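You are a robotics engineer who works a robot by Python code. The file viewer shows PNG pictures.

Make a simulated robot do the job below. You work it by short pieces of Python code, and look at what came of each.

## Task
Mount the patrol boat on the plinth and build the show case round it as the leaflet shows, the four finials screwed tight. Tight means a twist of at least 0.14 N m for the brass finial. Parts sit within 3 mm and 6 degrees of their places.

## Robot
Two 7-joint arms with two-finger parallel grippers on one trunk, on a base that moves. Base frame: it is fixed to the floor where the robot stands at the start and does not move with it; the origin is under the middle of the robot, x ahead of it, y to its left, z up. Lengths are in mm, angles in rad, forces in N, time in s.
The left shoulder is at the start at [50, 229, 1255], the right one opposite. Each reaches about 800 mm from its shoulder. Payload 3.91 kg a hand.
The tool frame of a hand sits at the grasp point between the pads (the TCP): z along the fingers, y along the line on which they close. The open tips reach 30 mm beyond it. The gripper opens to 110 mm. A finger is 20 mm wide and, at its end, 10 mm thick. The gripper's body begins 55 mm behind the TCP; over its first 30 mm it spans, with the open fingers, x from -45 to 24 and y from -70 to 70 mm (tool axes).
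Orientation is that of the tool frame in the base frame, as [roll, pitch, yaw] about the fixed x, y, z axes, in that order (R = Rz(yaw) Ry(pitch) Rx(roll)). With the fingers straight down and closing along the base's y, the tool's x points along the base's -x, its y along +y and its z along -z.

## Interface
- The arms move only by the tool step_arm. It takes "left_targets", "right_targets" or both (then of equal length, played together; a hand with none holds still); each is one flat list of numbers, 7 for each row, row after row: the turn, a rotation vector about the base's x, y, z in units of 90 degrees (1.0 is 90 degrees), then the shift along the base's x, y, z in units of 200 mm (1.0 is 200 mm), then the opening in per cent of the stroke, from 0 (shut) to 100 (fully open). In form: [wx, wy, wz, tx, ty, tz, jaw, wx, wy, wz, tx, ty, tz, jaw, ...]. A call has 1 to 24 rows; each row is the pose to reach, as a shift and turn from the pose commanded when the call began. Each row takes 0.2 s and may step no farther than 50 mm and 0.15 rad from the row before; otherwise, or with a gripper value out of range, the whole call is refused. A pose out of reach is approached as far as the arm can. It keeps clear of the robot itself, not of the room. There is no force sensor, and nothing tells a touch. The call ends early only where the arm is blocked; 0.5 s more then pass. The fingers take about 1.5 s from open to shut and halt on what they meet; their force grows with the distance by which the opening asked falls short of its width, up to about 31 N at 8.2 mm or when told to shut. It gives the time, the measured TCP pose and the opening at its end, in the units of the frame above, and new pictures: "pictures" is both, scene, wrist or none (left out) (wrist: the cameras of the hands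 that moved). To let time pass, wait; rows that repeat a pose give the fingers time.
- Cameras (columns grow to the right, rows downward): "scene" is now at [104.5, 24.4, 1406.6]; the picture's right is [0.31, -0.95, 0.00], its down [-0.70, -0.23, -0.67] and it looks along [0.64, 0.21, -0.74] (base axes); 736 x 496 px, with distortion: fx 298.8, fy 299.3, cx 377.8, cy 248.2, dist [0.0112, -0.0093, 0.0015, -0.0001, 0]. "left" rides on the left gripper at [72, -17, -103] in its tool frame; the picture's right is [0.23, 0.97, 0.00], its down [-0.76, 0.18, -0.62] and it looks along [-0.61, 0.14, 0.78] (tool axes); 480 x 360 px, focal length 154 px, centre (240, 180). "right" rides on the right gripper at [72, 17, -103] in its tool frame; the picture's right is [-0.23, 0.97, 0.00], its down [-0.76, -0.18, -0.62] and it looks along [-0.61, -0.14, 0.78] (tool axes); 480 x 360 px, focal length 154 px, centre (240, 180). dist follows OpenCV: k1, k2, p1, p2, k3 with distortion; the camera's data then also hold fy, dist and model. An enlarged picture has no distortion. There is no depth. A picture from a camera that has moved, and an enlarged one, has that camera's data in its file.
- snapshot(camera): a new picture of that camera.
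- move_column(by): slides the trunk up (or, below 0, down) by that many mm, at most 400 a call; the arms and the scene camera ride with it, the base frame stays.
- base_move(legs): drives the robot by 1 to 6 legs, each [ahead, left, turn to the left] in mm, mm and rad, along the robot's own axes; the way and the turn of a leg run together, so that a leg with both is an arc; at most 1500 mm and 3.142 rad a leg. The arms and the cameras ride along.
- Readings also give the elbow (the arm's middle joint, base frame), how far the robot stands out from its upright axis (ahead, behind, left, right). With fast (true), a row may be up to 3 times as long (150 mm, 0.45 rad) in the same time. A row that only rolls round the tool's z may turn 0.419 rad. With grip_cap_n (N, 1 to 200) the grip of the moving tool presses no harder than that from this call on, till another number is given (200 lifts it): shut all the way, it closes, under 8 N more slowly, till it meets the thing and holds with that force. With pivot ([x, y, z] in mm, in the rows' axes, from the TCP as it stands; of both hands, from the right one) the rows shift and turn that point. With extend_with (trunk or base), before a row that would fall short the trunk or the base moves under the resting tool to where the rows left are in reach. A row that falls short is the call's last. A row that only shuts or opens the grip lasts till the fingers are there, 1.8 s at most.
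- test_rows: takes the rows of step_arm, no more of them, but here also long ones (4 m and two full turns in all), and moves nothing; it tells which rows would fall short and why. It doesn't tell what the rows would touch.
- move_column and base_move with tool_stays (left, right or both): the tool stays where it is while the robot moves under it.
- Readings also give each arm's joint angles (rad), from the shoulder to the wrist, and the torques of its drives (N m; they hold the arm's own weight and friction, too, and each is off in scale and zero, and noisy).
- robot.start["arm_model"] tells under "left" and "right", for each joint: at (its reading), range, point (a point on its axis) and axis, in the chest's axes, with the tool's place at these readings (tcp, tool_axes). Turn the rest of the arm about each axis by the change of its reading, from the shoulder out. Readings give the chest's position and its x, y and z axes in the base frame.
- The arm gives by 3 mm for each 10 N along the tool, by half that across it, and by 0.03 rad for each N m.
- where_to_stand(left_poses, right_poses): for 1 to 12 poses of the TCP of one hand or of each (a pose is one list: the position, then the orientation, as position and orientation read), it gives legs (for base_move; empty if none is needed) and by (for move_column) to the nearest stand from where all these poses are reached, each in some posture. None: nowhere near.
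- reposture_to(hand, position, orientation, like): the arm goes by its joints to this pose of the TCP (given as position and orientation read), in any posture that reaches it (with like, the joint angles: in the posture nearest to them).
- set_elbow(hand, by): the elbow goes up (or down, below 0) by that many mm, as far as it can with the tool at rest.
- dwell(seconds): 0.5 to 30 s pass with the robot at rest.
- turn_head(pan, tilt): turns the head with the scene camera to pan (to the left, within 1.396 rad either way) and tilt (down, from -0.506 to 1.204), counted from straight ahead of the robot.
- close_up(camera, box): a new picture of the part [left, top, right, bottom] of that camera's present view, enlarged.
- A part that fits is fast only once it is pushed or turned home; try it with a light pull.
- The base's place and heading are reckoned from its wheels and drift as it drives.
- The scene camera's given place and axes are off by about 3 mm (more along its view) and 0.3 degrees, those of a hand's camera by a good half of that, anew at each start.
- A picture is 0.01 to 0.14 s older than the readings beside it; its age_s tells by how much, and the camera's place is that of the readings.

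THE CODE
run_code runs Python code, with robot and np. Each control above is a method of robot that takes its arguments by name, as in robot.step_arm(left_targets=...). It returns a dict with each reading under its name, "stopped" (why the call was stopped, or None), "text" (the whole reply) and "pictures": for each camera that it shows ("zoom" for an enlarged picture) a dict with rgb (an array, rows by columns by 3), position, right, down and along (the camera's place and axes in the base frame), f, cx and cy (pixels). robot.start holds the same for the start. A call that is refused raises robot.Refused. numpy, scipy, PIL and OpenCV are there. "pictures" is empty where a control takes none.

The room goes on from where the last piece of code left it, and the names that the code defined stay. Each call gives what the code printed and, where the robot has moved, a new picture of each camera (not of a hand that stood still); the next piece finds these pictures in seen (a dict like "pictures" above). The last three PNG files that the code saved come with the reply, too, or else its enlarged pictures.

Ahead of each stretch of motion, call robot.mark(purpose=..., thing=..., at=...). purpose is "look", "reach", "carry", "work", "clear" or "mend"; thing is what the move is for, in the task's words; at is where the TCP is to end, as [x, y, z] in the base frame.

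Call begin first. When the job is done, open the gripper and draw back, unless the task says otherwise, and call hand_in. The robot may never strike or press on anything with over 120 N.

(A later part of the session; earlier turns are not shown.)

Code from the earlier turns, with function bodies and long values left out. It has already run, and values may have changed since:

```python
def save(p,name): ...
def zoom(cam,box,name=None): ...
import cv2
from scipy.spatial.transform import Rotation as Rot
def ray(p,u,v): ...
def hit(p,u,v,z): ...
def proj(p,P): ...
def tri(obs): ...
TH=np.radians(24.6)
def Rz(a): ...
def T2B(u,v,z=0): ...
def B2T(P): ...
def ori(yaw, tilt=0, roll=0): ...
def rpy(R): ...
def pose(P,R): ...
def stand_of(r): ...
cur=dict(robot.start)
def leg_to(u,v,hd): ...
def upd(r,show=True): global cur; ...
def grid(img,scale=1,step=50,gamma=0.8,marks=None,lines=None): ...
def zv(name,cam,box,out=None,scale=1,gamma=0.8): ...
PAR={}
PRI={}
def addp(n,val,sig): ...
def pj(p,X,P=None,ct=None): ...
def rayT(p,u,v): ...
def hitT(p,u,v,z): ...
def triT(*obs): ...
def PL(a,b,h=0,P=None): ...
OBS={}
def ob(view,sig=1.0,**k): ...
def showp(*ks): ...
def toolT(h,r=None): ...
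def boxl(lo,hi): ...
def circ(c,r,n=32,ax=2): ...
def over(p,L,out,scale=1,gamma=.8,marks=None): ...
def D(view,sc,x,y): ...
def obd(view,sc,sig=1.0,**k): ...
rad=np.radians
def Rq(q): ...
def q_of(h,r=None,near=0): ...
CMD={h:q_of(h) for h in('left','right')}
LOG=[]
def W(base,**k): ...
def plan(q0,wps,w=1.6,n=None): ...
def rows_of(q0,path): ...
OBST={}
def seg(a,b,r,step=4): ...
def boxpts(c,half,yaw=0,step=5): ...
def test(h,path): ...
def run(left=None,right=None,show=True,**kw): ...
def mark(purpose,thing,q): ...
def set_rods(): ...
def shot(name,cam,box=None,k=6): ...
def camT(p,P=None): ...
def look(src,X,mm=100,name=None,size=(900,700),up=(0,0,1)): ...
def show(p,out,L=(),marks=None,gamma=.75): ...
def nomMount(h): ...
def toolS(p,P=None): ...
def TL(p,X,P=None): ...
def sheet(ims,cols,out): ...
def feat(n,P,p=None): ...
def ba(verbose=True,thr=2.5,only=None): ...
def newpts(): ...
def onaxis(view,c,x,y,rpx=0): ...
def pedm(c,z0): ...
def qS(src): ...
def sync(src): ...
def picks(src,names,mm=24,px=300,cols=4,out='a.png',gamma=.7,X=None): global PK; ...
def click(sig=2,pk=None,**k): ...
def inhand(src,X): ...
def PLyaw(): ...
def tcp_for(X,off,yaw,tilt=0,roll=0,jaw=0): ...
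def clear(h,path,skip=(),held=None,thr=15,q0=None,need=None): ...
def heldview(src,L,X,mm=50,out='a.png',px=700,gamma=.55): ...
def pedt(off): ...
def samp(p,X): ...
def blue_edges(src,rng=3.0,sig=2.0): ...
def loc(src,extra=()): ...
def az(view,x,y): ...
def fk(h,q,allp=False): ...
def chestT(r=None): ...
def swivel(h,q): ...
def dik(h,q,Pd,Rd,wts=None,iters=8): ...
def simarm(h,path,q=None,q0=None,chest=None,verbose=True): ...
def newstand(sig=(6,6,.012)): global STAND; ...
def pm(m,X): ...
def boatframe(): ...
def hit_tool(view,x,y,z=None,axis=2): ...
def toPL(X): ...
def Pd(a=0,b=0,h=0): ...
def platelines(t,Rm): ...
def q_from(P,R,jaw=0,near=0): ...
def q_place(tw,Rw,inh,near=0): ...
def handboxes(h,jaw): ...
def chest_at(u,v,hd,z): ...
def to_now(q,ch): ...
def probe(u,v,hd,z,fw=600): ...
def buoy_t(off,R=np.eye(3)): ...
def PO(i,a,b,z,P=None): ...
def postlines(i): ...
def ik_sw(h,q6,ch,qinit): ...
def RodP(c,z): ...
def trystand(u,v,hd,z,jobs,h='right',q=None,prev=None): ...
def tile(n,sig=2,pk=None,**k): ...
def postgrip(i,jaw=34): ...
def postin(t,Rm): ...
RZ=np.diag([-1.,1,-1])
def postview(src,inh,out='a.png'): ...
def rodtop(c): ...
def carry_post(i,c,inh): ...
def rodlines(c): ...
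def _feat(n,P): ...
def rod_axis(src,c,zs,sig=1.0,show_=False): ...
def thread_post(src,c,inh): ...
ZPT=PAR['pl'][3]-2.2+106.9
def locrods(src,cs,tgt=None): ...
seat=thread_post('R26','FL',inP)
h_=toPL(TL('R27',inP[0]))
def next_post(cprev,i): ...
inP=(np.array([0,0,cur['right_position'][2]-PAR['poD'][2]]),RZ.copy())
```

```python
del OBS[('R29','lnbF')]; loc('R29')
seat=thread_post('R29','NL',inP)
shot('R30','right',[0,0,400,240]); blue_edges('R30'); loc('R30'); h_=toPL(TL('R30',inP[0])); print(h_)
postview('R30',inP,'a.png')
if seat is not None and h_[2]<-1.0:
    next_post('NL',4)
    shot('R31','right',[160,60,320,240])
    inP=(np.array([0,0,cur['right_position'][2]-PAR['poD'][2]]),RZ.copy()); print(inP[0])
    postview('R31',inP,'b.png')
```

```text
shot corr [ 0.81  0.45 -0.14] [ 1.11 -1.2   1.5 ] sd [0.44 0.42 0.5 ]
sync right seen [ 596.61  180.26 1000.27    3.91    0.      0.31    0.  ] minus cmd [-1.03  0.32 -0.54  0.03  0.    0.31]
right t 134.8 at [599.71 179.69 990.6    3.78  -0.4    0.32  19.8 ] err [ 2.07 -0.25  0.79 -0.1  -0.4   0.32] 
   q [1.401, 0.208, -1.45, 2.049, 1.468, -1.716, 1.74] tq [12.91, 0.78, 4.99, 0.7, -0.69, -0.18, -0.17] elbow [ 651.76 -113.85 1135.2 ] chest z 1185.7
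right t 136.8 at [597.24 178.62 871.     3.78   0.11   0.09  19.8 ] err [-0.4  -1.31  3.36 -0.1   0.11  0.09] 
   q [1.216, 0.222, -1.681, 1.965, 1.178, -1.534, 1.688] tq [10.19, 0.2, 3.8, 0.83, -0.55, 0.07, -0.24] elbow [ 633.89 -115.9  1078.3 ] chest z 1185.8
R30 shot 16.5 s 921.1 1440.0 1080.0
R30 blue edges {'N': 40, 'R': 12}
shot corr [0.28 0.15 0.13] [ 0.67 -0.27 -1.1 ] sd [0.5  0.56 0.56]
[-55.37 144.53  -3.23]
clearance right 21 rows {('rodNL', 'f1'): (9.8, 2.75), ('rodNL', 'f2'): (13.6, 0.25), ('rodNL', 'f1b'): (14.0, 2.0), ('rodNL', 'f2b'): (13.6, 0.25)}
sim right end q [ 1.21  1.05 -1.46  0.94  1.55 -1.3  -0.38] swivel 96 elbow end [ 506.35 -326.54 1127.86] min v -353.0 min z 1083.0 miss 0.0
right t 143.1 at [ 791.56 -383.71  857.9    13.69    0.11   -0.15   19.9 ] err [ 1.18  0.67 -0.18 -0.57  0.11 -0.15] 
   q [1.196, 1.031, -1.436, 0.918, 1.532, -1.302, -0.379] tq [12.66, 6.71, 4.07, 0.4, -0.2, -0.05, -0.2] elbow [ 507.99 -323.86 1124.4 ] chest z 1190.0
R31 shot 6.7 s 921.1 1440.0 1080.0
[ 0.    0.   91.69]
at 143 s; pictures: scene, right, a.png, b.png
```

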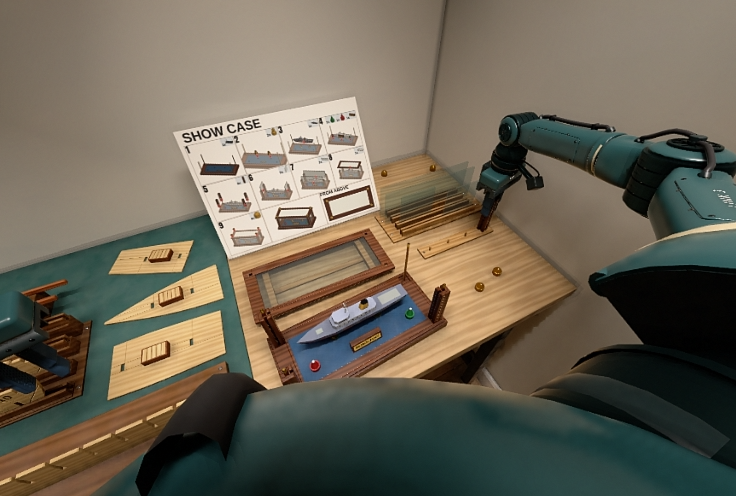

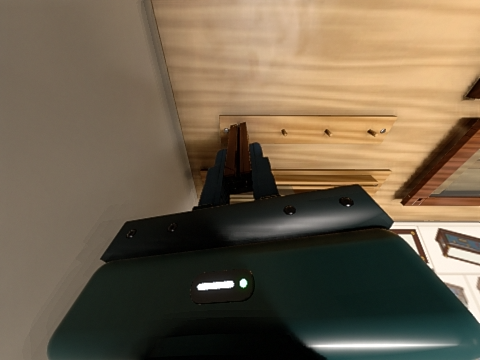

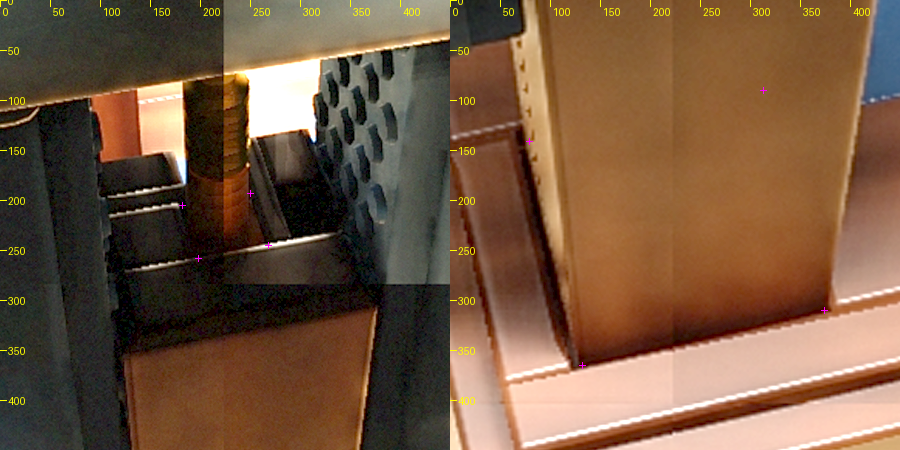

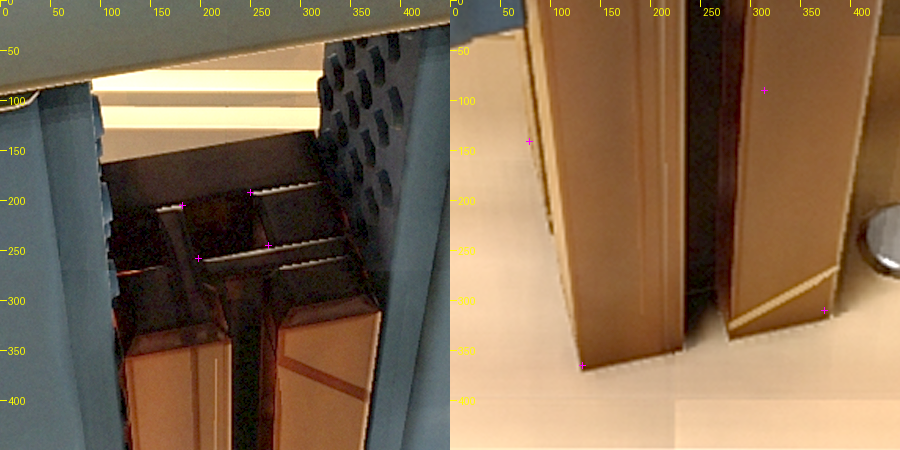

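```python
inP[0][:2]=[.4,-.15]
qh=carry_post(4,'FR',inP)
shot('R32','right'); locrods('R32',['FR'],'FR')
postview('R32',inP,'b.png')
addp('pt_gball',PL(-26,-104.2,27.5),1.0); addp('pt_rball',PL(-26,104.2,27.5),1.0)
picks('R32',['rodNR','rodNL','rodFL','gball','rball','fin1'],px=200,mm=20,cols=6)
```

```text
clearance right 13 rows {}
sim right end q [ 1.43  1.02 -1.39  1.92  1.52 -1.65  0.81] swivel 85 elbow end [ 523.16 -321.16 1169.02] min v -348.0 min z 1130.0 miss 0.0
right t 146.2 at [ 733.21 -103.7  1003.3     3.55   -0.11   -0.09   19.9 ] err [ 3.99 -0.12  0.39 -0.33 -0.11 -0.09] 
   q [1.429, 1.002, -1.388, 1.904, 1.518, -1.662, 0.815] tq [12.4, 2.89, 5.12, 0.01, -0.33, 0.05, -0.24] elbow [ 522.79 -319.64 1168.2 ] chest z 1190.5
R32 shot 17.7 s 921.1 1440.0 1080.0
R32 blue edges {'F': 40, 'L': 9, 'R': 11}
shot corr [ 0.25  0.78 -0.55] [ 0.78 -1.23  0.23] sd [0.49 0.45 0.41]
rod FR offsets [-0.25 -0.15 -0.2  -0.25 -0.15 -0.2  -0.2  -0.2 ] r 2.125 used 8
shot corr [ 0.25  0.93 -0.63] [ 0.65 -1.27  0.44] sd [0.49 0.41 0.4 ]
[ 2.49  0.38  0.1  -0.23 -0.09 -0.17  0.  ]
at 146 s; pictures: scene, right, b.png, a.png
```

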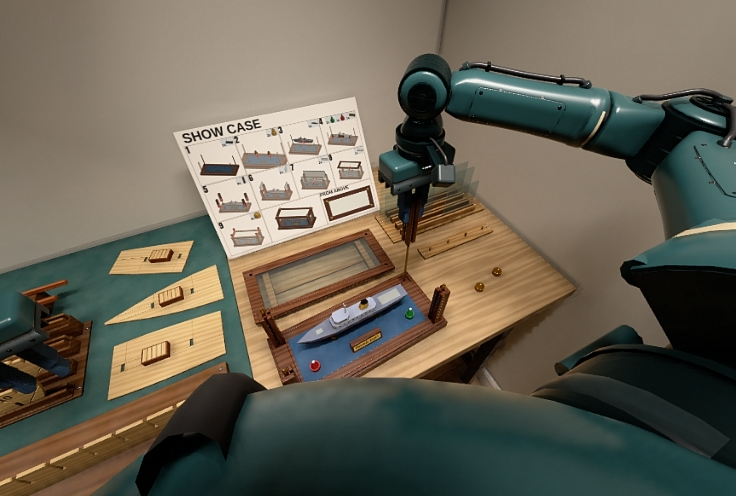

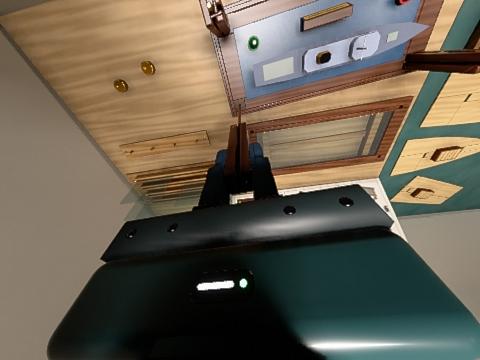

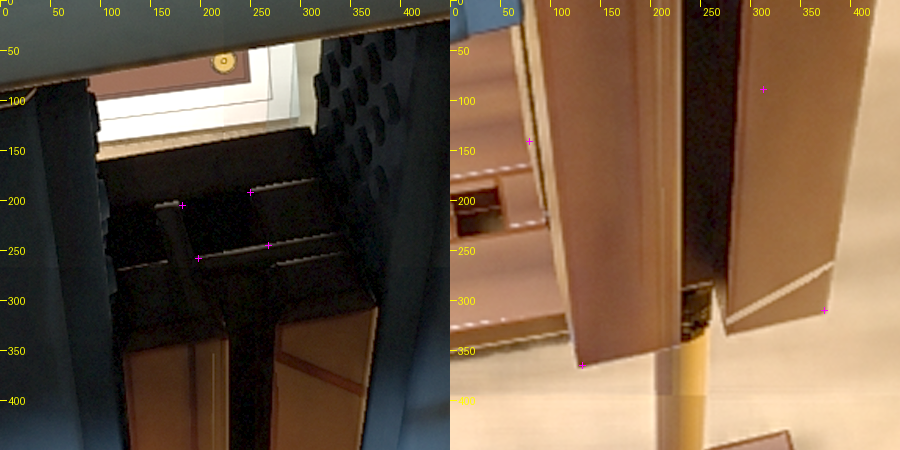

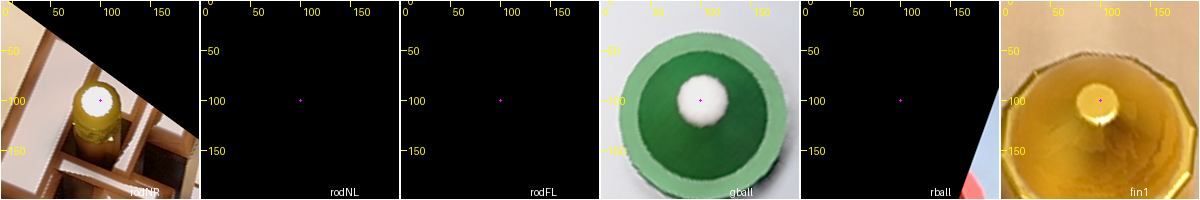

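```python
click(1.5,rodNR=(98,101),gball=(702,101),fin1=(1097,103)); loc('R32',['pt_gball'])
seat=thread_post('R32','FR',inP)
shot('R33','right'); blue_edges('R33'); loc('R33'); h_=toPL(TL('R33',inP[0])); print(h_)
postview('R33',inP,'a.png')
for fw in(950,980,1010):
    P=[T2B(fw,165+s*229,1090) for s in(1,-1)]
    print(fw,stand_of(robot.where_to_stand(left_poses=[pose(P[0],ori(TH))],right_poses=[pose(P[1],ori(TH))])))
```

```text
shot corr [ 0.06  1.21 -0.31] [-0.42 -1.47 -0.23] sd [0.31 0.26 0.19]
sync right seen [ 731.63 -103.02 1003.33    3.62   -0.11   -0.23    0.  ] minus cmd [ 2.41  0.55  0.42 -0.27 -0.11 -0.23]
right t 147.2 at [ 728.1  -104.76  992.2     3.55    0.29    0.15   19.9 ] err [-1.12 -1.19  0.29 -0.33  0.29  0.15] 
   q [1.405, 1.018, -1.393, 1.918, 1.501, -1.63, 0.812] tq [12.5, 2.44, 5.13, 0.74, -0.33, 0.01, -0.18] elbow [ 521.79 -320.61 1161.  ] chest z 1190.5
right t 149.1 at [ 729.92 -104.17  871.8     3.44    0.4     0.15   19.9 ] err [ 0.69 -0.59  2.06 -0.45  0.4   0.15] 
   q [1.21, 0.977, -1.52, 1.829, 1.307, -1.377, 0.794] tq [9.47, 3.19, 4.12, 0.73, -0.23, -0.01, -0.23] elbow [ 524.03 -311.41 1125.2 ] chest z 1189.5
R33 shot 19.4 s 921.1 1440.0 1080.0
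R33 blue edges {'F': 37, 'R': 12}
shot corr [0.34 0.85 0.24] [ 1.81 -0.43 -1.2 ] sd [0.4  0.36 0.67]
[  56.06 -146.38   -3.15]
950 (376, 164, -1, -100.0)
980 None
1010 None
at 149 s; pictures: scene, right, a.png
```

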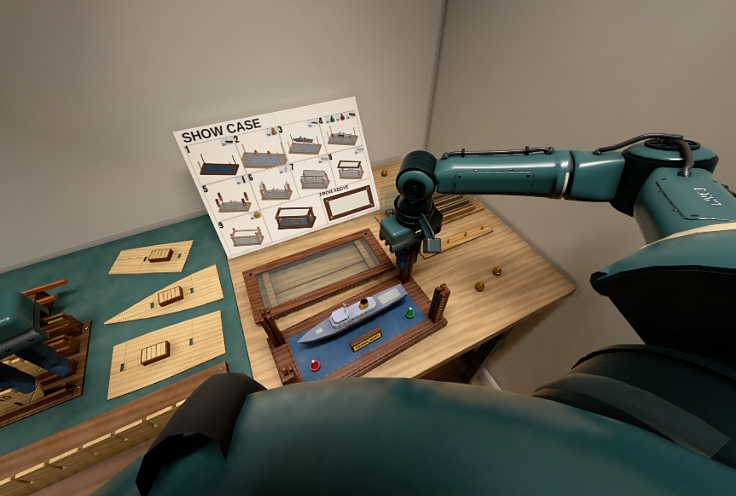

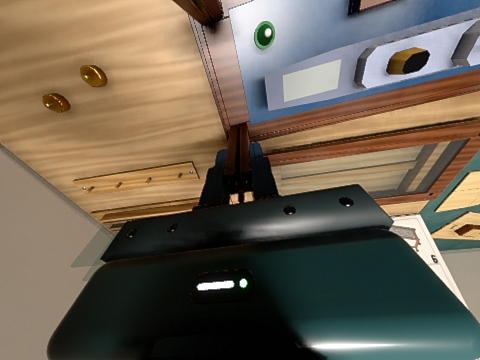

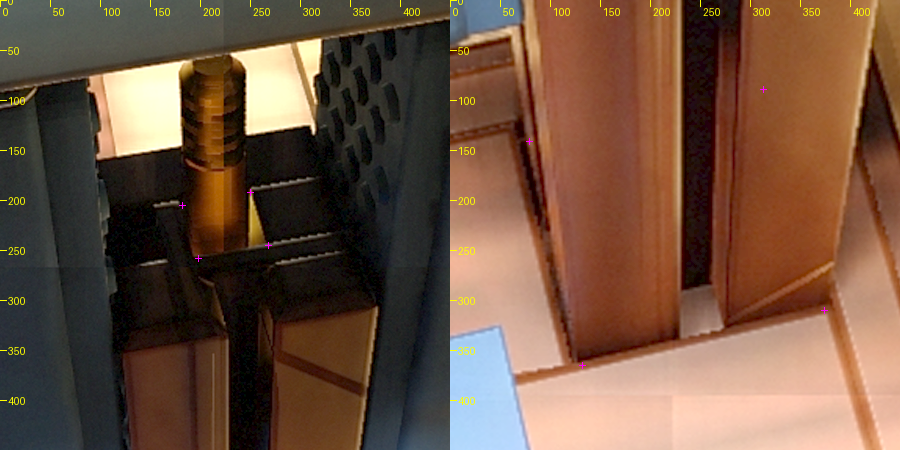

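```python
T=rodtop('FR'); OBST['PFR']=boxpts([T[0],T[1],(ZPT+783)/2],[10,10,(ZPT-783)/2],PAR['pl'][2],4)
q0=CMD['right'].copy(); q1=W(q0,dz=3,jaw=34); qv=np.array([890,-237,935,-90,0,0,16.])
path=plan(q1,[(W(q1,z=950),35),W(q1,z=960,d=[18,-14,0],yaw=-8),qv]); clear('right',path,skip=['PFR'],q0=q1,need=6); simarm('right',path)
mark('clear','corner post',W(q1,z=950)); run(right=[W(q0,dz=2.5),q1],show=False)
mark('reach','first end pane',qv); run(right=path)
r=upd(robot.move_column(by=-105,tool_stays='both'),False); print(r['stopped'],cur['chest position'][2])
r=upd(robot.base_move(legs=[leg_to(364,128,0)],tool_stays='right')); newstand((6,6,.01))
shot('R34','right'); shot('S6','scene',[160,130,560,400])
show(look('R34',[910,-300,830],260,'paR34',(1000,900),up=(0,-1,0)),'a.png',marks=[PAR['pt_g'+a+b] for a in'ABCD' for b in'LR'],gamma=1)
```

```text
clearance right 16 rows {('rodFR', 'f1'): (12.7, 2.75), ('rodFR', 'f2'): (13.6, 0.25), ('rodFR', 'f1b'): (14.0, 1.75), ('rodFR', 'f2b'): (13.6, 0.25)}
sim right end q [ 1.38  0.7  -1.39  0.85  1.43 -1.51  1.69] swivel 84 elbow end [ 590.52 -253.64 1145.2 ] min v -320.0 min z 1128.0 miss 0.0
right t 153.6 at [ 887.23 -237.72  935.2   -90.19    0.06    0.38   15.7 ] err [-2.77 -0.72  0.2  -0.19  0.06  0.38] 
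   q [1.356, 0.709, -1.354, 0.867, 1.398, -1.515, 1.702] tq [17.43, 3.65, 4.15, 1.44, -0.33, 0.07, -0.19] elbow [ 585.64 -255.15 1145.2 ] chest z 1191.6
None 1086.0
t 158.1 stopped None
left T [768.24 422.11 965.5 ] rpy [3.131, 0.0, -2.538] w 26.5 q [1.677, 1.147, -1.471, 1.99, 1.688, -1.74, 1.031] elbT [ 559.18  629.68 1103.6 ]
right T [ 889.37 -236.49  933.8 ] rpy [3.14, -0.001, 1.997] w 15.7 q [1.48, 0.939, -1.307, 1.381, 1.48, -1.744, 1.997] elbT [ 612.01 -339.04 1073.9 ]
base T [365.86 129.12] -0.08 chest z 1086.3
R34 shot 22.3 s 921.1 1440.0 1080.0
S6 shot 35.1 s 1792.8000000000002 2358.0 1638.0
at 158 s; pictures: scene, right, left, a.png
```

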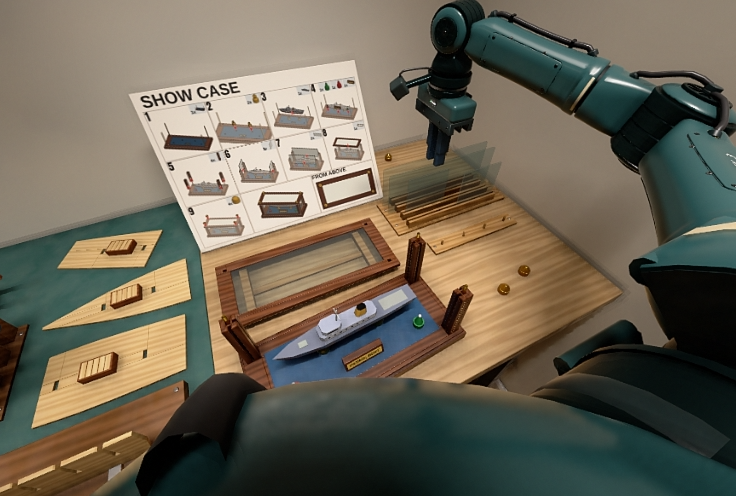

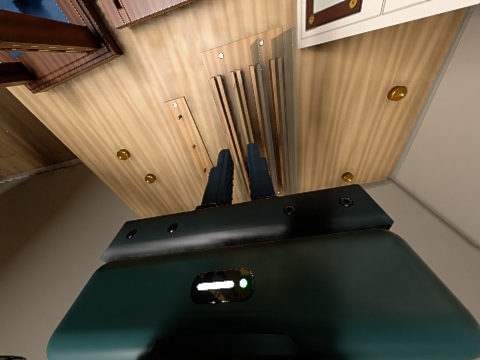

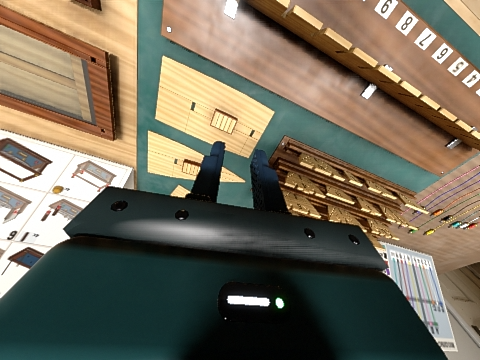

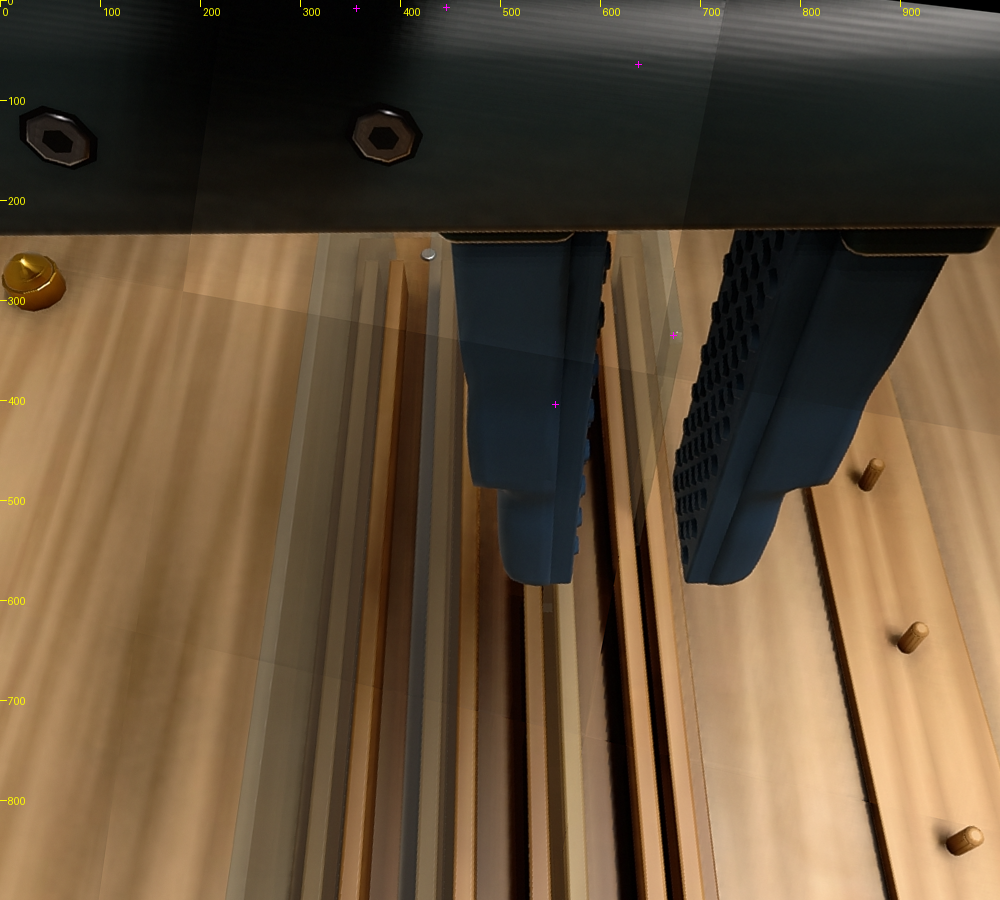

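```python
def enh(p,s=25,k=4):
    g=p['rgb'].astype(float); b=cv2.GaussianBlur(g,(0,0),s); return np.clip(128+(g-b)*k+(b-b.mean())*.3,0,255)
blue_edges('S6',5,1.5); blue_edges('R34',5)
picks('R34',['fin1','fin2','fin3','fin4'],px=220,mm=36,out='a.png'); pkA=PK
picks('S6',['rodFL','rodFR','rodNR','gball','fin1','fin3'],px=200,mm=30,cols=6,out='b.png'); pkB=PK
p=look('R34',[925,-175,830],130,'paR34',(1000,700),up=(0,-1,0)); grid(enh(p,30,2.5),1,100,1,marks=pj(p,np.array([PAR['pt_g'+a+'L'] for a in'BCD']))).save('c.png')
```

```text
S6 blue edges {'N': 24, 'F': 9, 'L': 10, 'R': 19}
R34 blue edges {}
at 158 s; pictures: a.png, b.png, c.png
```

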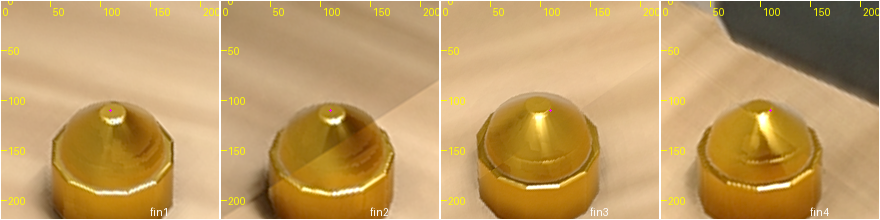

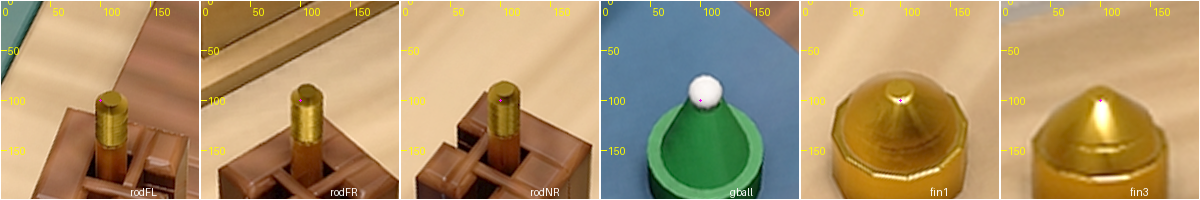

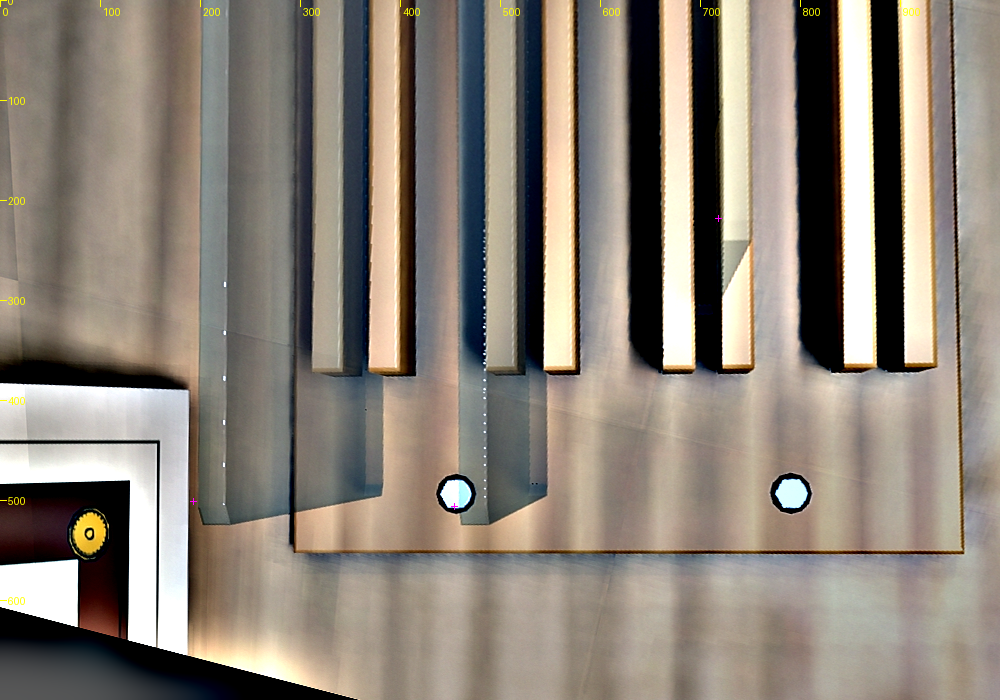

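```python
click(1.5,pkA,fin1=(112,112),fin2=(332,111),fin3=(538,105),fin4=(758,105))
click(1.5,pkB,rodFL=(112,98),rodFR=(307,91),rodNR=(503,88),gball=(705,91),fin1=(897,89),fin3=(1100,91))
for n,u,v in(('A',869.5,-357),('B',897.7,-237),('C',926,-296.5),('D',954,-296.5)): addp('pn'+n,[u,u,v],[3,3,3])
addp('pnS',[101.5,280.5,867.5,764.3,3,2],[2,2,2,.7,.4,1])
def PN(n,e,k,f,P=None):
    P=P or PAR; ut,ub,v=P['pn'+n]; Ls,Ll,zt,zb,t,c=P['pnS']; L=(Ls if n in'AB' else Ll)/2; s=1 if e=='L' else -1; du={'n':-t/2,'m':0,'f':t/2}[f]
    return np.array({'t':[ut+du,v+s*(L-c),zt],'c':[ut+du,v+s*L,zt-c],'b':[ub+du,v+s*L,zb+c],'v':[ut+du,v+s*L,zt],'w':[ub+du,v+s*L,zb]}[k])
_feat4=_feat
def _feat(n,P):
    if n[0]=='Q' and len(n)==5: return PN(n[1],n[2],n[3],n[4],P)
    return _feat4(n,P)
for (vn,n) in list(OBS):
    if n[0]=='g' and len(n)==3 and n[1] in'ABCD': uv,s=OBS.pop((vn,n)); OBS[(vn,'Q%s%svm'%(n[1],n[2]))]=(uv,s*1.3)
ob('paR34',2,QDLcf=(203,523),QDLcn=(231,524),QDLtf=(199,505),QDLtn=(226,505),QDLbf=(365,497),QDLbn=(383,495),QCLcf=(461,524),QCLcn=(489,524),QCLtf=(459,505),QCLtn=(485,505),QCLbf=(529,497),QCLbn=(547,495),QBLtf=(722,221),QBLtn=(750,221),QBLcf=(724,240),QBLcn=(751,240))
ba(); showp('st7','pnA','pnB','pnC','pnD','pnS','pt_fin3','pt_fin4'); print(qS('R34')-CMD['right'])
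def panelines(n): return [np.array([PN(n,*a,f) for a in(('L','w'),('L','c'),('L','t'),('R','t'),('R','c'),('R','w'))]) for f in'n']
ims=[]
for X in([905,-215,850],[905,-400,850]):
    p=look('S6',X,170,size=(700,600)); ims.append(grid(enh(p,30,2.5),1,100,1,marks=pj(p,np.array([PN(n,e,k,'n') for n in'ABCD' for e in'LR' for k in'tcb']))))
sheet(ims,2,'a.png')
```

```text
res zs cornNL [-0.45  7.85]
res s1a blueNL [-2.81  0.37]
st7 [ 0.0573 -0.0606 -0.0038] +- [0.708 0.674 0.001]
pnA [ 869.3626  869.5    -356.643 ] +- [0.728 3.    0.943]
pnB [ 896.6448  897.7    -236.0379] +- [0.473 3.    0.545]
pnC [ 924.6613  924.4613 -295.7849] +- [0.521 0.525 0.619]
pnD [ 952.6451  952.3102 -295.7833] +- [0.57  0.551 0.641]
pnS [101.5618 280.9476 868.1361 764.3717   2.9436   2.0075] +- [0.627 0.78  0.563 0.697 0.113 0.117]
pt_fin3 [1138.1111 -265.5949  777.2839] +- [1.645 1.012 1.395]
pt_fin4 [1092.8021 -424.9022  778.1906] +- [1.261 1.417 1.34 ]
[0.59 1.07 1.09 0.03 0.05 0.02 0.  ]
at 158 s; pictures: a.png
```

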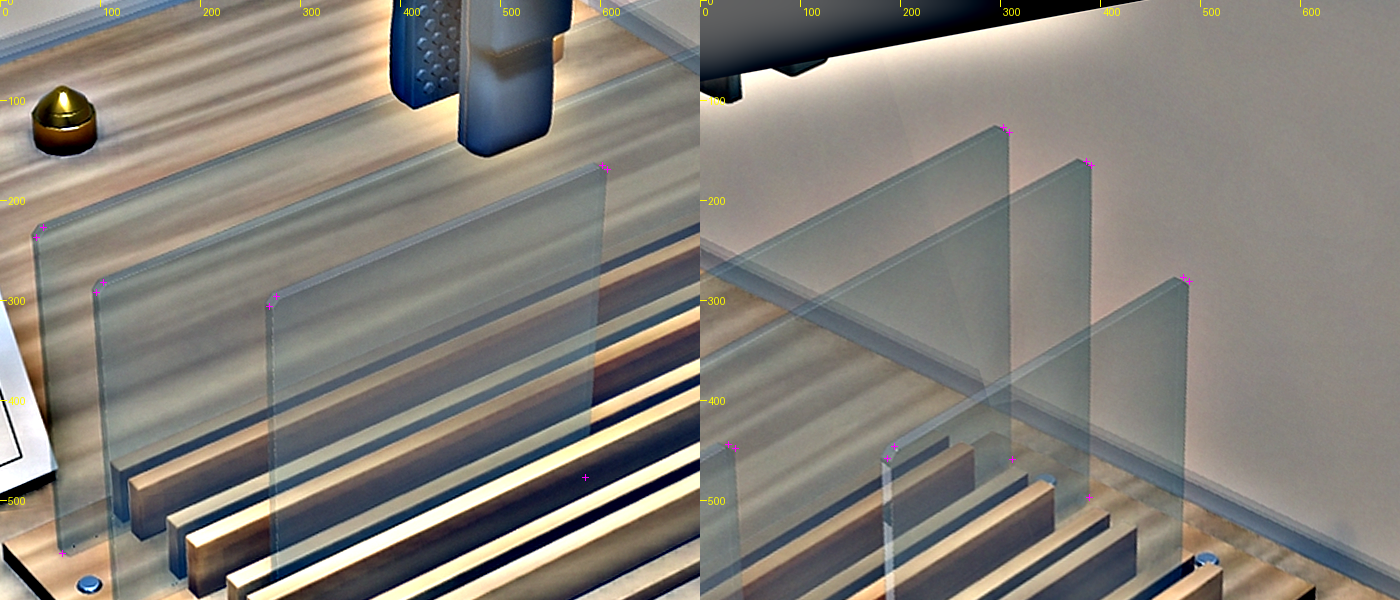

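```python
for n in'AB': PRI['pn'+n][1]=PAR['pn'+n][0]; PAR['pn'+n][1]=PAR['pn'+n][0]
def set_panes(ns):
    for n in ns:
        S=PAR['pnS']; OBST['pane'+n]=boxpts([PAR['pn'+n][0],PAR['pn'+n][2],816.2],[1.5,(S[0] if n in'AB' else S[1])/2,52],0,4)
set_panes('ABCD'); sync('R34')
def panegrip(n,yaw): return np.array([PAR['pn'+n][0],PAR['pn'+n][2],PAR['pnS'][2]+7,yaw,0,0,13.])
qg=panegrip('B',-90)
path=plan(CMD['right'],[(W(qg,z=912),30),(qg,16)]); clear('right',path,need=3)
mark('reach','first end pane',qg)
run(right=np.vstack([path,W(qg,jaw=0)]))
shot('R35','right')
picks('R35',['fin1','fin2','fin3'],px=220,mm=36,out='a.png')
p=look('R35',[915,-190,830],130,'paR35',(1000,800),up=(0,-1,0)); grid(enh(p,30,2.5),1,100,1,marks=pj(p,np.array([PN(n,'L',k,f) for n in'BCD' for k in'tcb' for f in'nf']))).save('c.png')
```

```text
sync right seen [ 889.11 -236.47  934.89  -90.22   -0.      0.11   16.  ] minus cmd [0.59 1.07 1.09 0.03 0.05 0.02]
clearance right 5 rows {('paneB', 'f1'): (4.8, 2.75), ('paneB', 'f2'): (5.0, 5.0), ('paneC', 'f1'): (10.0, 3.0), ('paneB', 'f1b'): (5.0, 5.0), ('paneB', 'f2b'): (5.0, 5.0), ('paneC', 'f1b'): (5.0, 4.75)}
right t 159.9 at [ 896.96 -236.71  874.4   -90.4    -0.06    0.09    2.4 ] err [ 0.31 -0.67 -0.74 -0.4  -0.06  0.09] 
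   q [1.368, 0.918, -1.325, 1.342, 1.431, -1.623, 1.976] tq [15.5, 2.57, 5.13, 0.88, -0.18, -0.02, -0.21] elbow [ 614.02 -334.9  1050.  ] chest z 1086.3
R35 shot 20.0 s 921.1 1440.0 1080.0
at 160 s; pictures: scene, right, a.png, c.png
```

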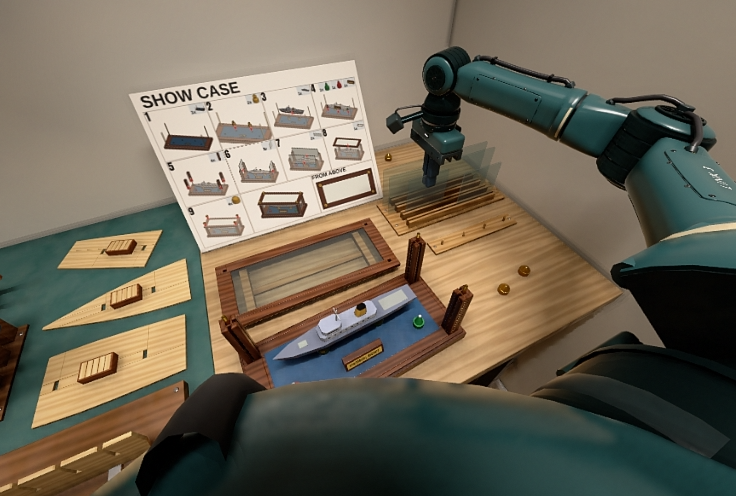

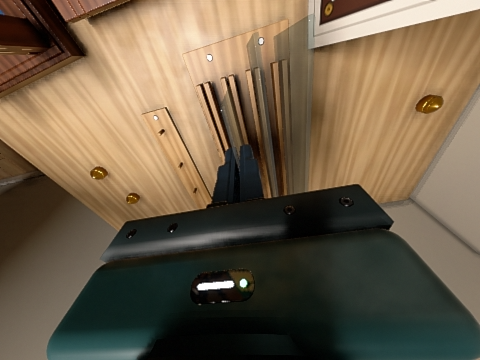

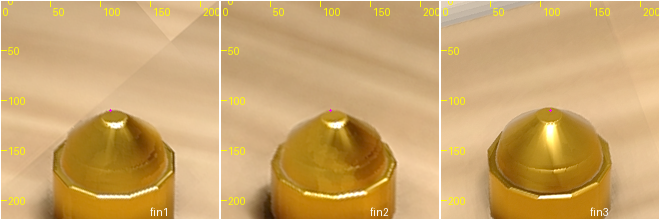

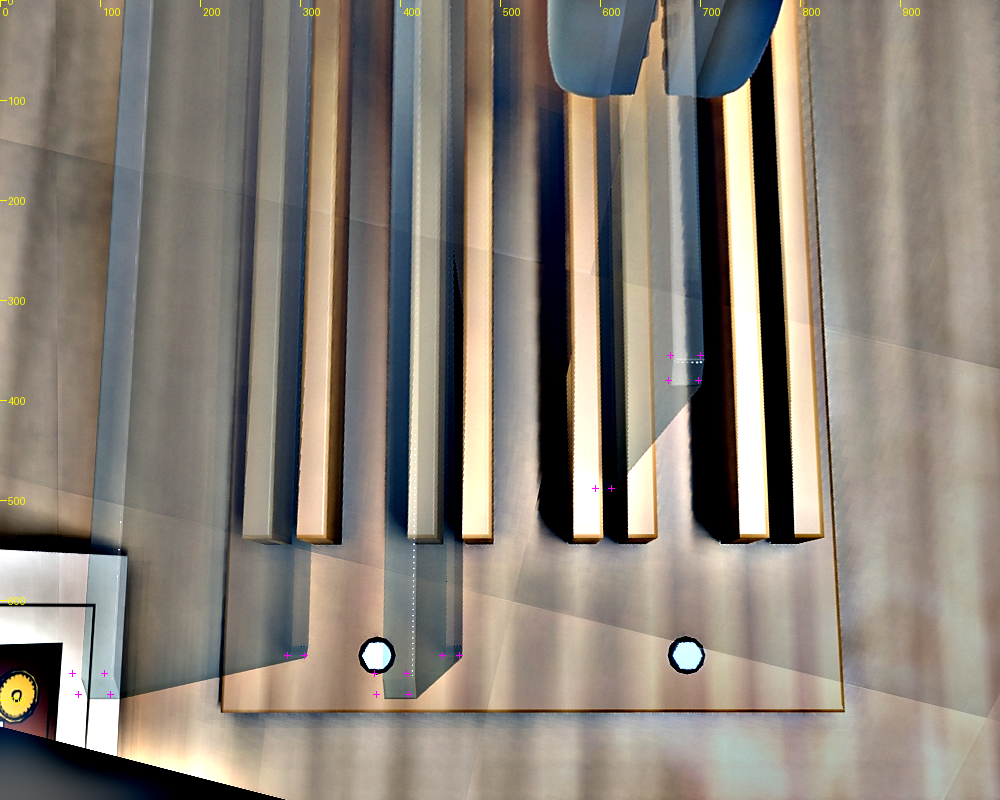

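```python
click(1.5,fin1=(113,116),fin2=(335,116),fin3=(551,113))
ob('paR34',1.5,scr1=(456,494),scr2=(791,493)); ob('paR35',1.5,scr1=(377,655),scr2=(686,655)); ob('paR35',2.5,QCLcf=(385,698),QCLcn=(417,698),QDLcf=(88,698),QDLcn=(120,698),QDLbn=(307,657),QCLbn=(462,657))
ob('S2a',1.5,scr1=(197,598),scr2=(269,670)); ob('paS4',1.5,scr1=(170,793),scr2=(320,876))
newpts(); ba(); showp('pnB','pnC','pnD','pnS','pt_scr1'); print(qS('R35')-CMD['right'])
def pane_inhand(src,n):
    o,R=toolS(src); S=PAR['pnS']; c=np.array([PAR['pn'+n][0],PAR['pn'+n][2],S[3]]); t=(c-o)@R; q=qS(src)
    print('as it stood',t,'hand lean',q[4:6]); Rm=Rot.from_euler('y',0).as_matrix()
    # pane axes: x along its length (tool -x), y its normal, z up; the pads square it, its lean in its plane stays
    up=R.T@[0,0,1]; up[1]=0; up/=np.linalg.norm(up); Rm=np.stack([np.cross([0,1,0],up),[0,1,0],up],1); t[1]=0
    return t,Rm
inB=pane_inhand('R35','B'); print(inB[0])
print('corner seen',hit_tool('paR35',686.5,385.5,(inB[0]+inB[1]@[-50.8,0,101.8])[2]),'model',inB[0]+inB[1]@[-PAR['pnS'][0]/2,0,101.8])
def carry_pane(n,inh,ab,yaw,via=None):
    OBST.pop('pane'+n,None); q0=CMD['right'].copy(); L=(PAR['pnS'][0] if n in'AB' else PAR['pnS'][1])/2
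    Rw=Rz(PAR['pl'][2]+rad(yaw)); qf=lambda h:q_place(PL(*ab,h),Rw,inh,near=yaw)
    qh=qf(ZPT-PAR['pl'][3]+5); zt=qf(121+13)[2]; d=qh[:2]-q0[:2]; d/=np.linalg.norm(d)
    wp=[(W(q0,dz=22),16),(W(q0,z=zt-18),44),W(q0,z=zt,d=[*(d*25),0])]+[W(qh,z=zt,**k) for k in(via or [])]+[W(qh,z=zt,d=[*(-d*6),0]),(W(qh,z=zt-8),20),(qh,9)]
    path=plan(q0,wp); clear('right',path,held=([-L,-1.5,7],[L,1.5,inh[0][2]]),need=1.5); simarm('right',path); return path,qh,qf
CMD['right'][:6]+=(qS('R35')-CMD['right'])[:6]*.5
path,qh,qf=carry_pane('B',inB,(0,PAR['dR'][1]),0)
```

```text
res zs cornNL [-0.45  7.86]
res s1a blueNL [-2.81  0.37]
pnB [ 896.4652  896.6448 -235.8965] +- [0.442 3.    0.532]
pnC [ 924.4053  924.2604 -295.6106] +- [0.471 0.479 0.602]
pnD [ 952.36    952.1077 -295.5895] +- [0.514 0.502 0.622]
pnS [101.4897 280.7373 868.257  764.3514   2.9544   2.0165] +- [0.617 0.746 0.546 0.695 0.101 0.115]
pt_scr1 [ 938.1919 -155.4753  765.3823] +- [0.484 0.453 0.665]
[-0.05  0.07 -1.44 -0.15  0.02 -0.02  0.  ]
as it stood [  0.12  -0.1  109.35] hand lean [ 0.02 -0.02]
[  0.12   0.   109.35]
corner seen [50.83 -0.03  7.53] model [50.82  0.    7.53]
clearance right 21 rows {('paneC', 'f1b'): (11.5, 0.25), ('rodFL', 'held'): (1.3, 18.75), ('rodNL', 'held'): (2.3, 19.25), ('PFL', 'held'): (5.0, 21.0), ('PNL', 'held'): (5.0, 21.0)}
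Traceback (most recent call last):
  File "code109", line 20, in <module>
    path,qh,qf=carry_pane('B',inB,(0,PAR['dR'][1]),0)
               ~~~~~~~~~~^^^^^^^^^^^^^^^^^^^^^^^^^^^^
  File "code109", line 18, in carry_pane
    path=plan(q0,wp); clear('right',path,held=([-L,-1.5,7],[L,1.5,inh[0][2]]),need=1.5); simarm('right',path); return path,qh,qf
                      ~~~~~^^^^^^^^^^^^^^^^^^^^^^^^^^^^^^^^^^^^^^^^^^^^^^^^^^^^^^^^^^^^
  File "code30", line 10, in clear
    if need is not None and m<need: raise RuntimeError('too near')
                                    ^^^^^^^^^^^^^^^^^^^^^^^^^^^^^^
RuntimeError: too near
at 160 s; pictures: none, as the robot has not moved
```

```python
def carry_pane(n,inh,ab,yaw,via=None):
    OBST.pop('pane'+n,None); q0=CMD['right'].copy(); L=(PAR['pnS'][0] if n in'AB' else PAR['pnS'][1])/2
    Rw=Rz(PAR['pl'][2]+rad(yaw)); qf=lambda h:q_place(PL(*ab,h),Rw,inh,near=yaw)
    qh=qf(125.5); zt=qf(121+16)[2]; d=qh[:2]-q0[:2]; d/=np.linalg.norm(d)
    wp=[(W(q0,dz=22),16),(W(q0,z=zt-15),44),W(q0,z=zt,d=[*(d*25),0])]+[W(qh,z=zt,**k) for k in(via or [])]+[W(qh,z=zt,d=[*(-d*10),0]),(qh,16)]
    path=plan(q0,wp); clear('right',path,held=([-L,-1.5,7],[L,1.5,inh[0][2]]),need=2); simarm('right',path); return path,qh,qf
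def paneview(src,n,inh,out='b.png'):
    o,R=toolS(src); L=(PAR['pnS'][0] if n in'AB' else PAR['pnS'][1])/2; e=min(L,50.75); ims=[]
    for X,mm in(([-e,0,100],26),([-e,0,2],40)):
        p=look(src,TL(src,inh[0]+inh[1]@X),mm,size=(450,450),up=-R[:,0])
        m_=[inh[0]+inh[1]@[-a,s*1.5,h] for s in(1,-1) for a,h in(((L,2),(L,101.9),(L-2,103.9)) if n in'AB' else((40,0),(50,0),(60,0),(45,103.9),(55,103.9)))]
        ims.append(grid(enh(p,30,2.2),1,100,1,marks=pj(p,TL(src,m_))))
    sheet(ims,2,out)
path,qh,qf=carry_pane('B',inB,(0,PAR['dR'][1]),0)
mark('carry','first end pane',qh); run(right=path)
shot('R36','right'); blue_edges('R36'); loc('R36'); print(qS('R36')-CMD['right'])
paneview('R36','B',inB)
picks('R36',['rodNL','rodFL','rball','gball','rodNR','rodFR'],px=200,mm=20,cols=6)
```

```text
clearance right 20 rows {('paneC', 'f1b'): (11.5, 0.25), ('rodNL', 'held'): (4.0, 20.0), ('rodFL', 'held'): (3.7, 20.0)}
sim right end q [ 1.66  0.05 -1.24  1.89  1.76 -1.86  1.81] swivel 82 elbow end [ 721.67  -95.33 1119.3 ] min v -334.0 min z 1052.0 miss 0.0
right t 164.4 at [ 653.67  182.12 1017.4     3.88    0.11   -0.09    1.8 ] err [ 0.28 -1.47 -0.86  0.02  0.09 -0.09] 
   q [1.834, 0.091, -1.391, 1.892, 1.883, -1.676, 1.768] tq [12.19, 2.43, 4.87, -1.85, -0.31, 0.06, -0.19] elbow [ 713.74 -106.04 1166.7 ] chest z 1085.6
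R36 shot 19.7 s 921.1 1440.0 1080.0
R36 blue edges {'N': 40, 'F': 35, 'L': 16, 'R': 12}
shot corr [-0.02  0.15  0.33] [ 0.3  -0.47  0.72] sd [0.46 0.46 0.42]
[-1.35 -0.86 -0.65  0.24  0.04  0.    0.  ]
at 164 s; pictures: scene, right, b.png, a.png
```

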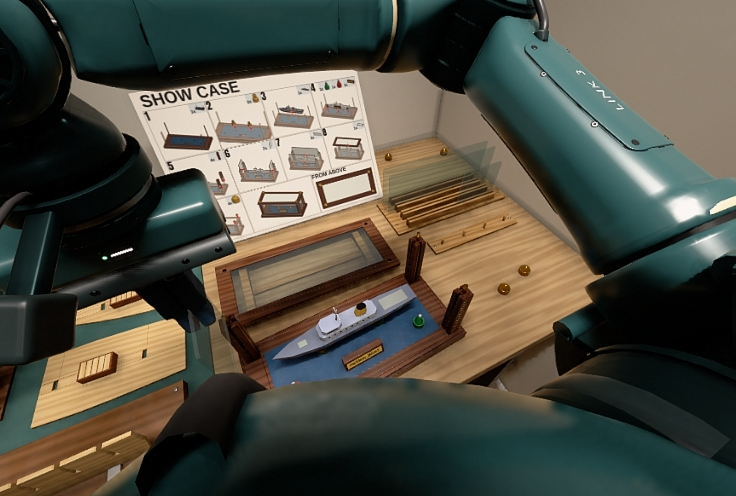

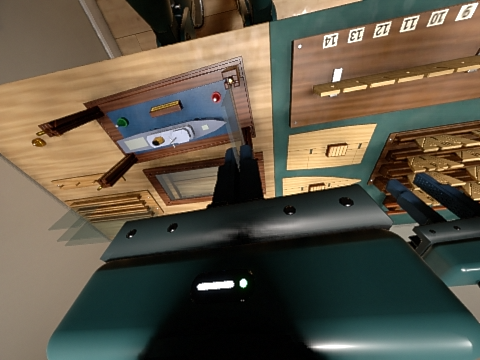

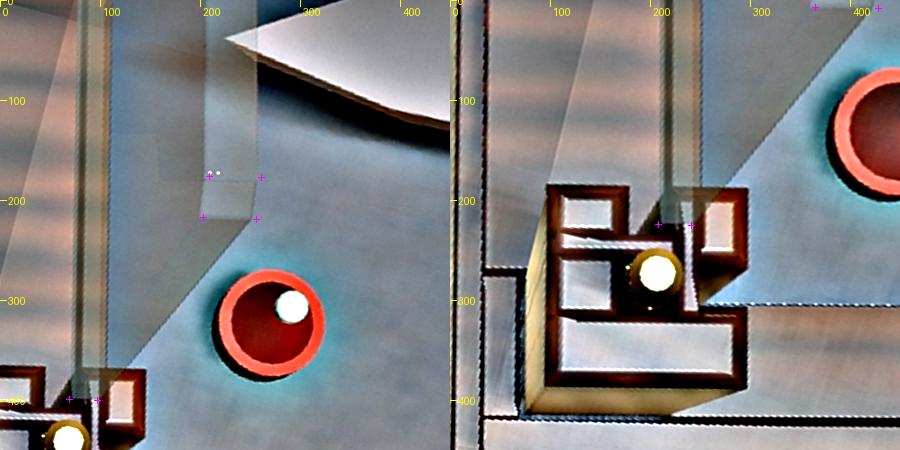

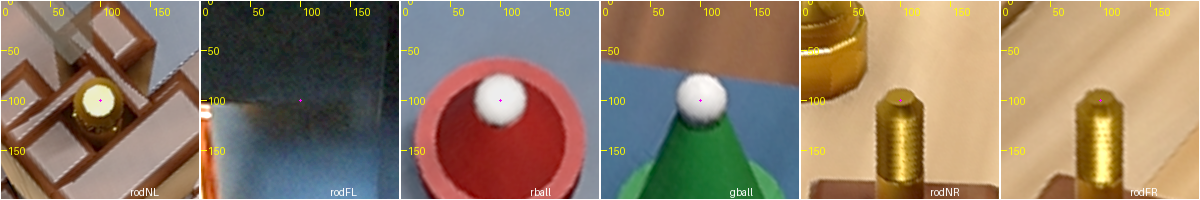

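```python
click(1.5,rodNL=(98,101),rball=(500,99),gball=(702,99),rodNR=(900,96),rodFR=(1100,97)); loc('R36',['pt_rball']); print(qS('R36')-CMD['right'])
def edgeview(src,inh,xs,out='b.png',h=0):
    o,R=toolS(src); ims=[]
    for x in xs:
        p=look(src,TL(src,inh[0]+inh[1]@[-x,0,h]),14,size=(300,300),up=-R[:,0])
        ims.append(grid(enh(p,60,3),1,50,1,marks=pj(p,TL(src,[inh[0]+inh[1]@[-x,s*1.5,h] for s in(1,-1)]))))
    sheet(ims,len(ims),out)
edgeview('R36',inB,[48.7,38,25,12]); edgeview('R36',inB,[48.7,40,30],'a.png',103.9)
```

```text
shot corr [-0.01 -0.16 -0.01] [ 0.9  -0.72  1.01] sd [0.25 0.27 0.32]
[-1.42 -1.08 -0.96  0.25  0.07  0.03  0.  ]
at 164 s; pictures: b.png, a.png
```

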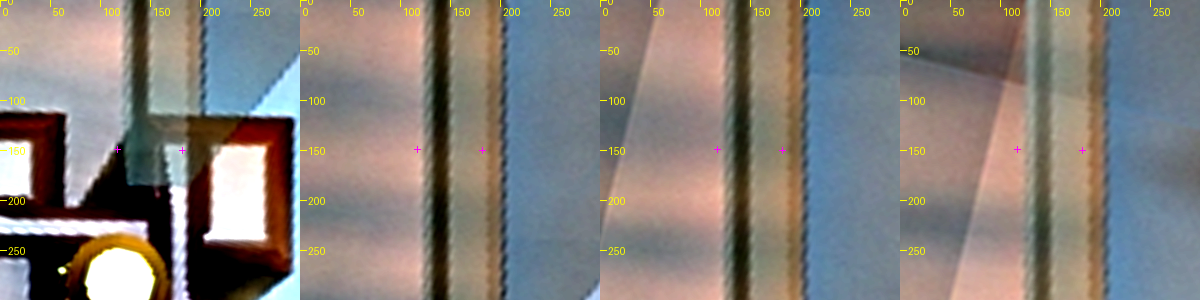

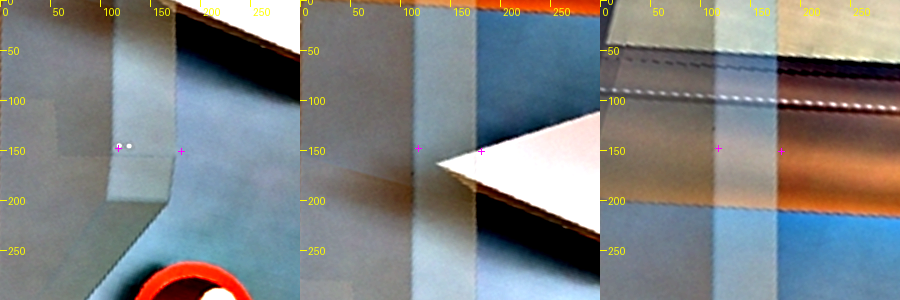

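```python
def tweak(inh,yb,yt,yaw=0):
    Rm=Rot.from_rotvec([-(yt-yb)/103.9*np.sign(inh[1][2,2])*-1*-1,0,0]).as_matrix()@inh[1]
    if abs((Rm@[0,0,103.9])[1]-(yt-yb))>.05: Rm=Rot.from_rotvec([(yt-yb)/103.9*np.sign(inh[1][2,2]),0,0]).as_matrix()@inh[1]
    t=inh[0].copy(); t[1]=yb; Rm=Rot.from_rotvec([0,0,yaw]).as_matrix()@Rm; print('top at',t+Rm@[0,0,103.9]); return t,Rm
def insert_pane(src,inh,ab,yaw,thing):
    sync(src); Rw=Rz(PAR['pl'][2]+rad(yaw)); qf=lambda h:q_place(PL(*ab,h),Rw,inh,near=yaw)
    mark('work',thing+' down its grooves',qf(0))
    run(right=[qf(h) for h in(122,116,110,106,103,100,97.5)])
    e=LOG[-1][3][2]-LOG[-1][2][2]
    if e>2.8: print('NOT STARTED',e); return False
    run(right=plan(CMD['right'],[(qf(14),20),(qf(4),7),(qf(-2.6),3.5)],w=1.2)); return True
inB=tweak(inB,-.28,.25)
ok=insert_pane('R36',inB,(0,PAR['dR'][1]),0,'first end pane')
shot('R37','right'); blue_edges('R37'); loc('R37'); print(toPL(TL('R37',inB[0])))
paneview('R37','B',inB)
```

```text
top at [0.08 0.25 5.45]
sync right seen [ 651.97  182.51 1017.3     4.11    0.09    0.03    0.  ] minus cmd [-1.42 -1.08 -0.96  0.25  0.07  0.03]
right t 166.0 at [653.65 182.79 991.6    3.42  -0.34   0.26   1.8 ] err [ 0.24 -0.52  1.34 -0.43 -0.37 -0.03] 
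   q [1.789, 0.093, -1.438, 1.911, 1.831, -1.635, 1.78] tq [12.4, 3.16, 5.1, -1.47, -0.26, 0.07, -0.2] elbow [ 715.28 -111.8  1157.6 ] chest z 1085.6
right t 168.1 at [655.29 183.24 892.2    3.42  -0.34   0.38   1.8 ] err [ 1.88 -0.07  2.04 -0.43 -0.37  0.09] 
   q [1.648, 0.091, -1.635, 1.963, 1.625, -1.482, 1.803] tq [12.05, 2.5, 4.84, -0.39, -0.32, 0.0, -0.23] elbow [ 723.32 -110.1  1105.1 ] chest z 1082.7
R37 shot 17.3 s 921.1 1440.0 1080.0
R37 blue edges {'N': 38, 'F': 8, 'L': 12, 'R': 11}
shot corr [ 0.53 -0.44 -0.6 ] [ 0.28 -0.14  1.48] sd [0.34 0.32 0.4 ]
[ -0.45 145.91  -0.37]
at 168 s; pictures: scene, right, b.png
```

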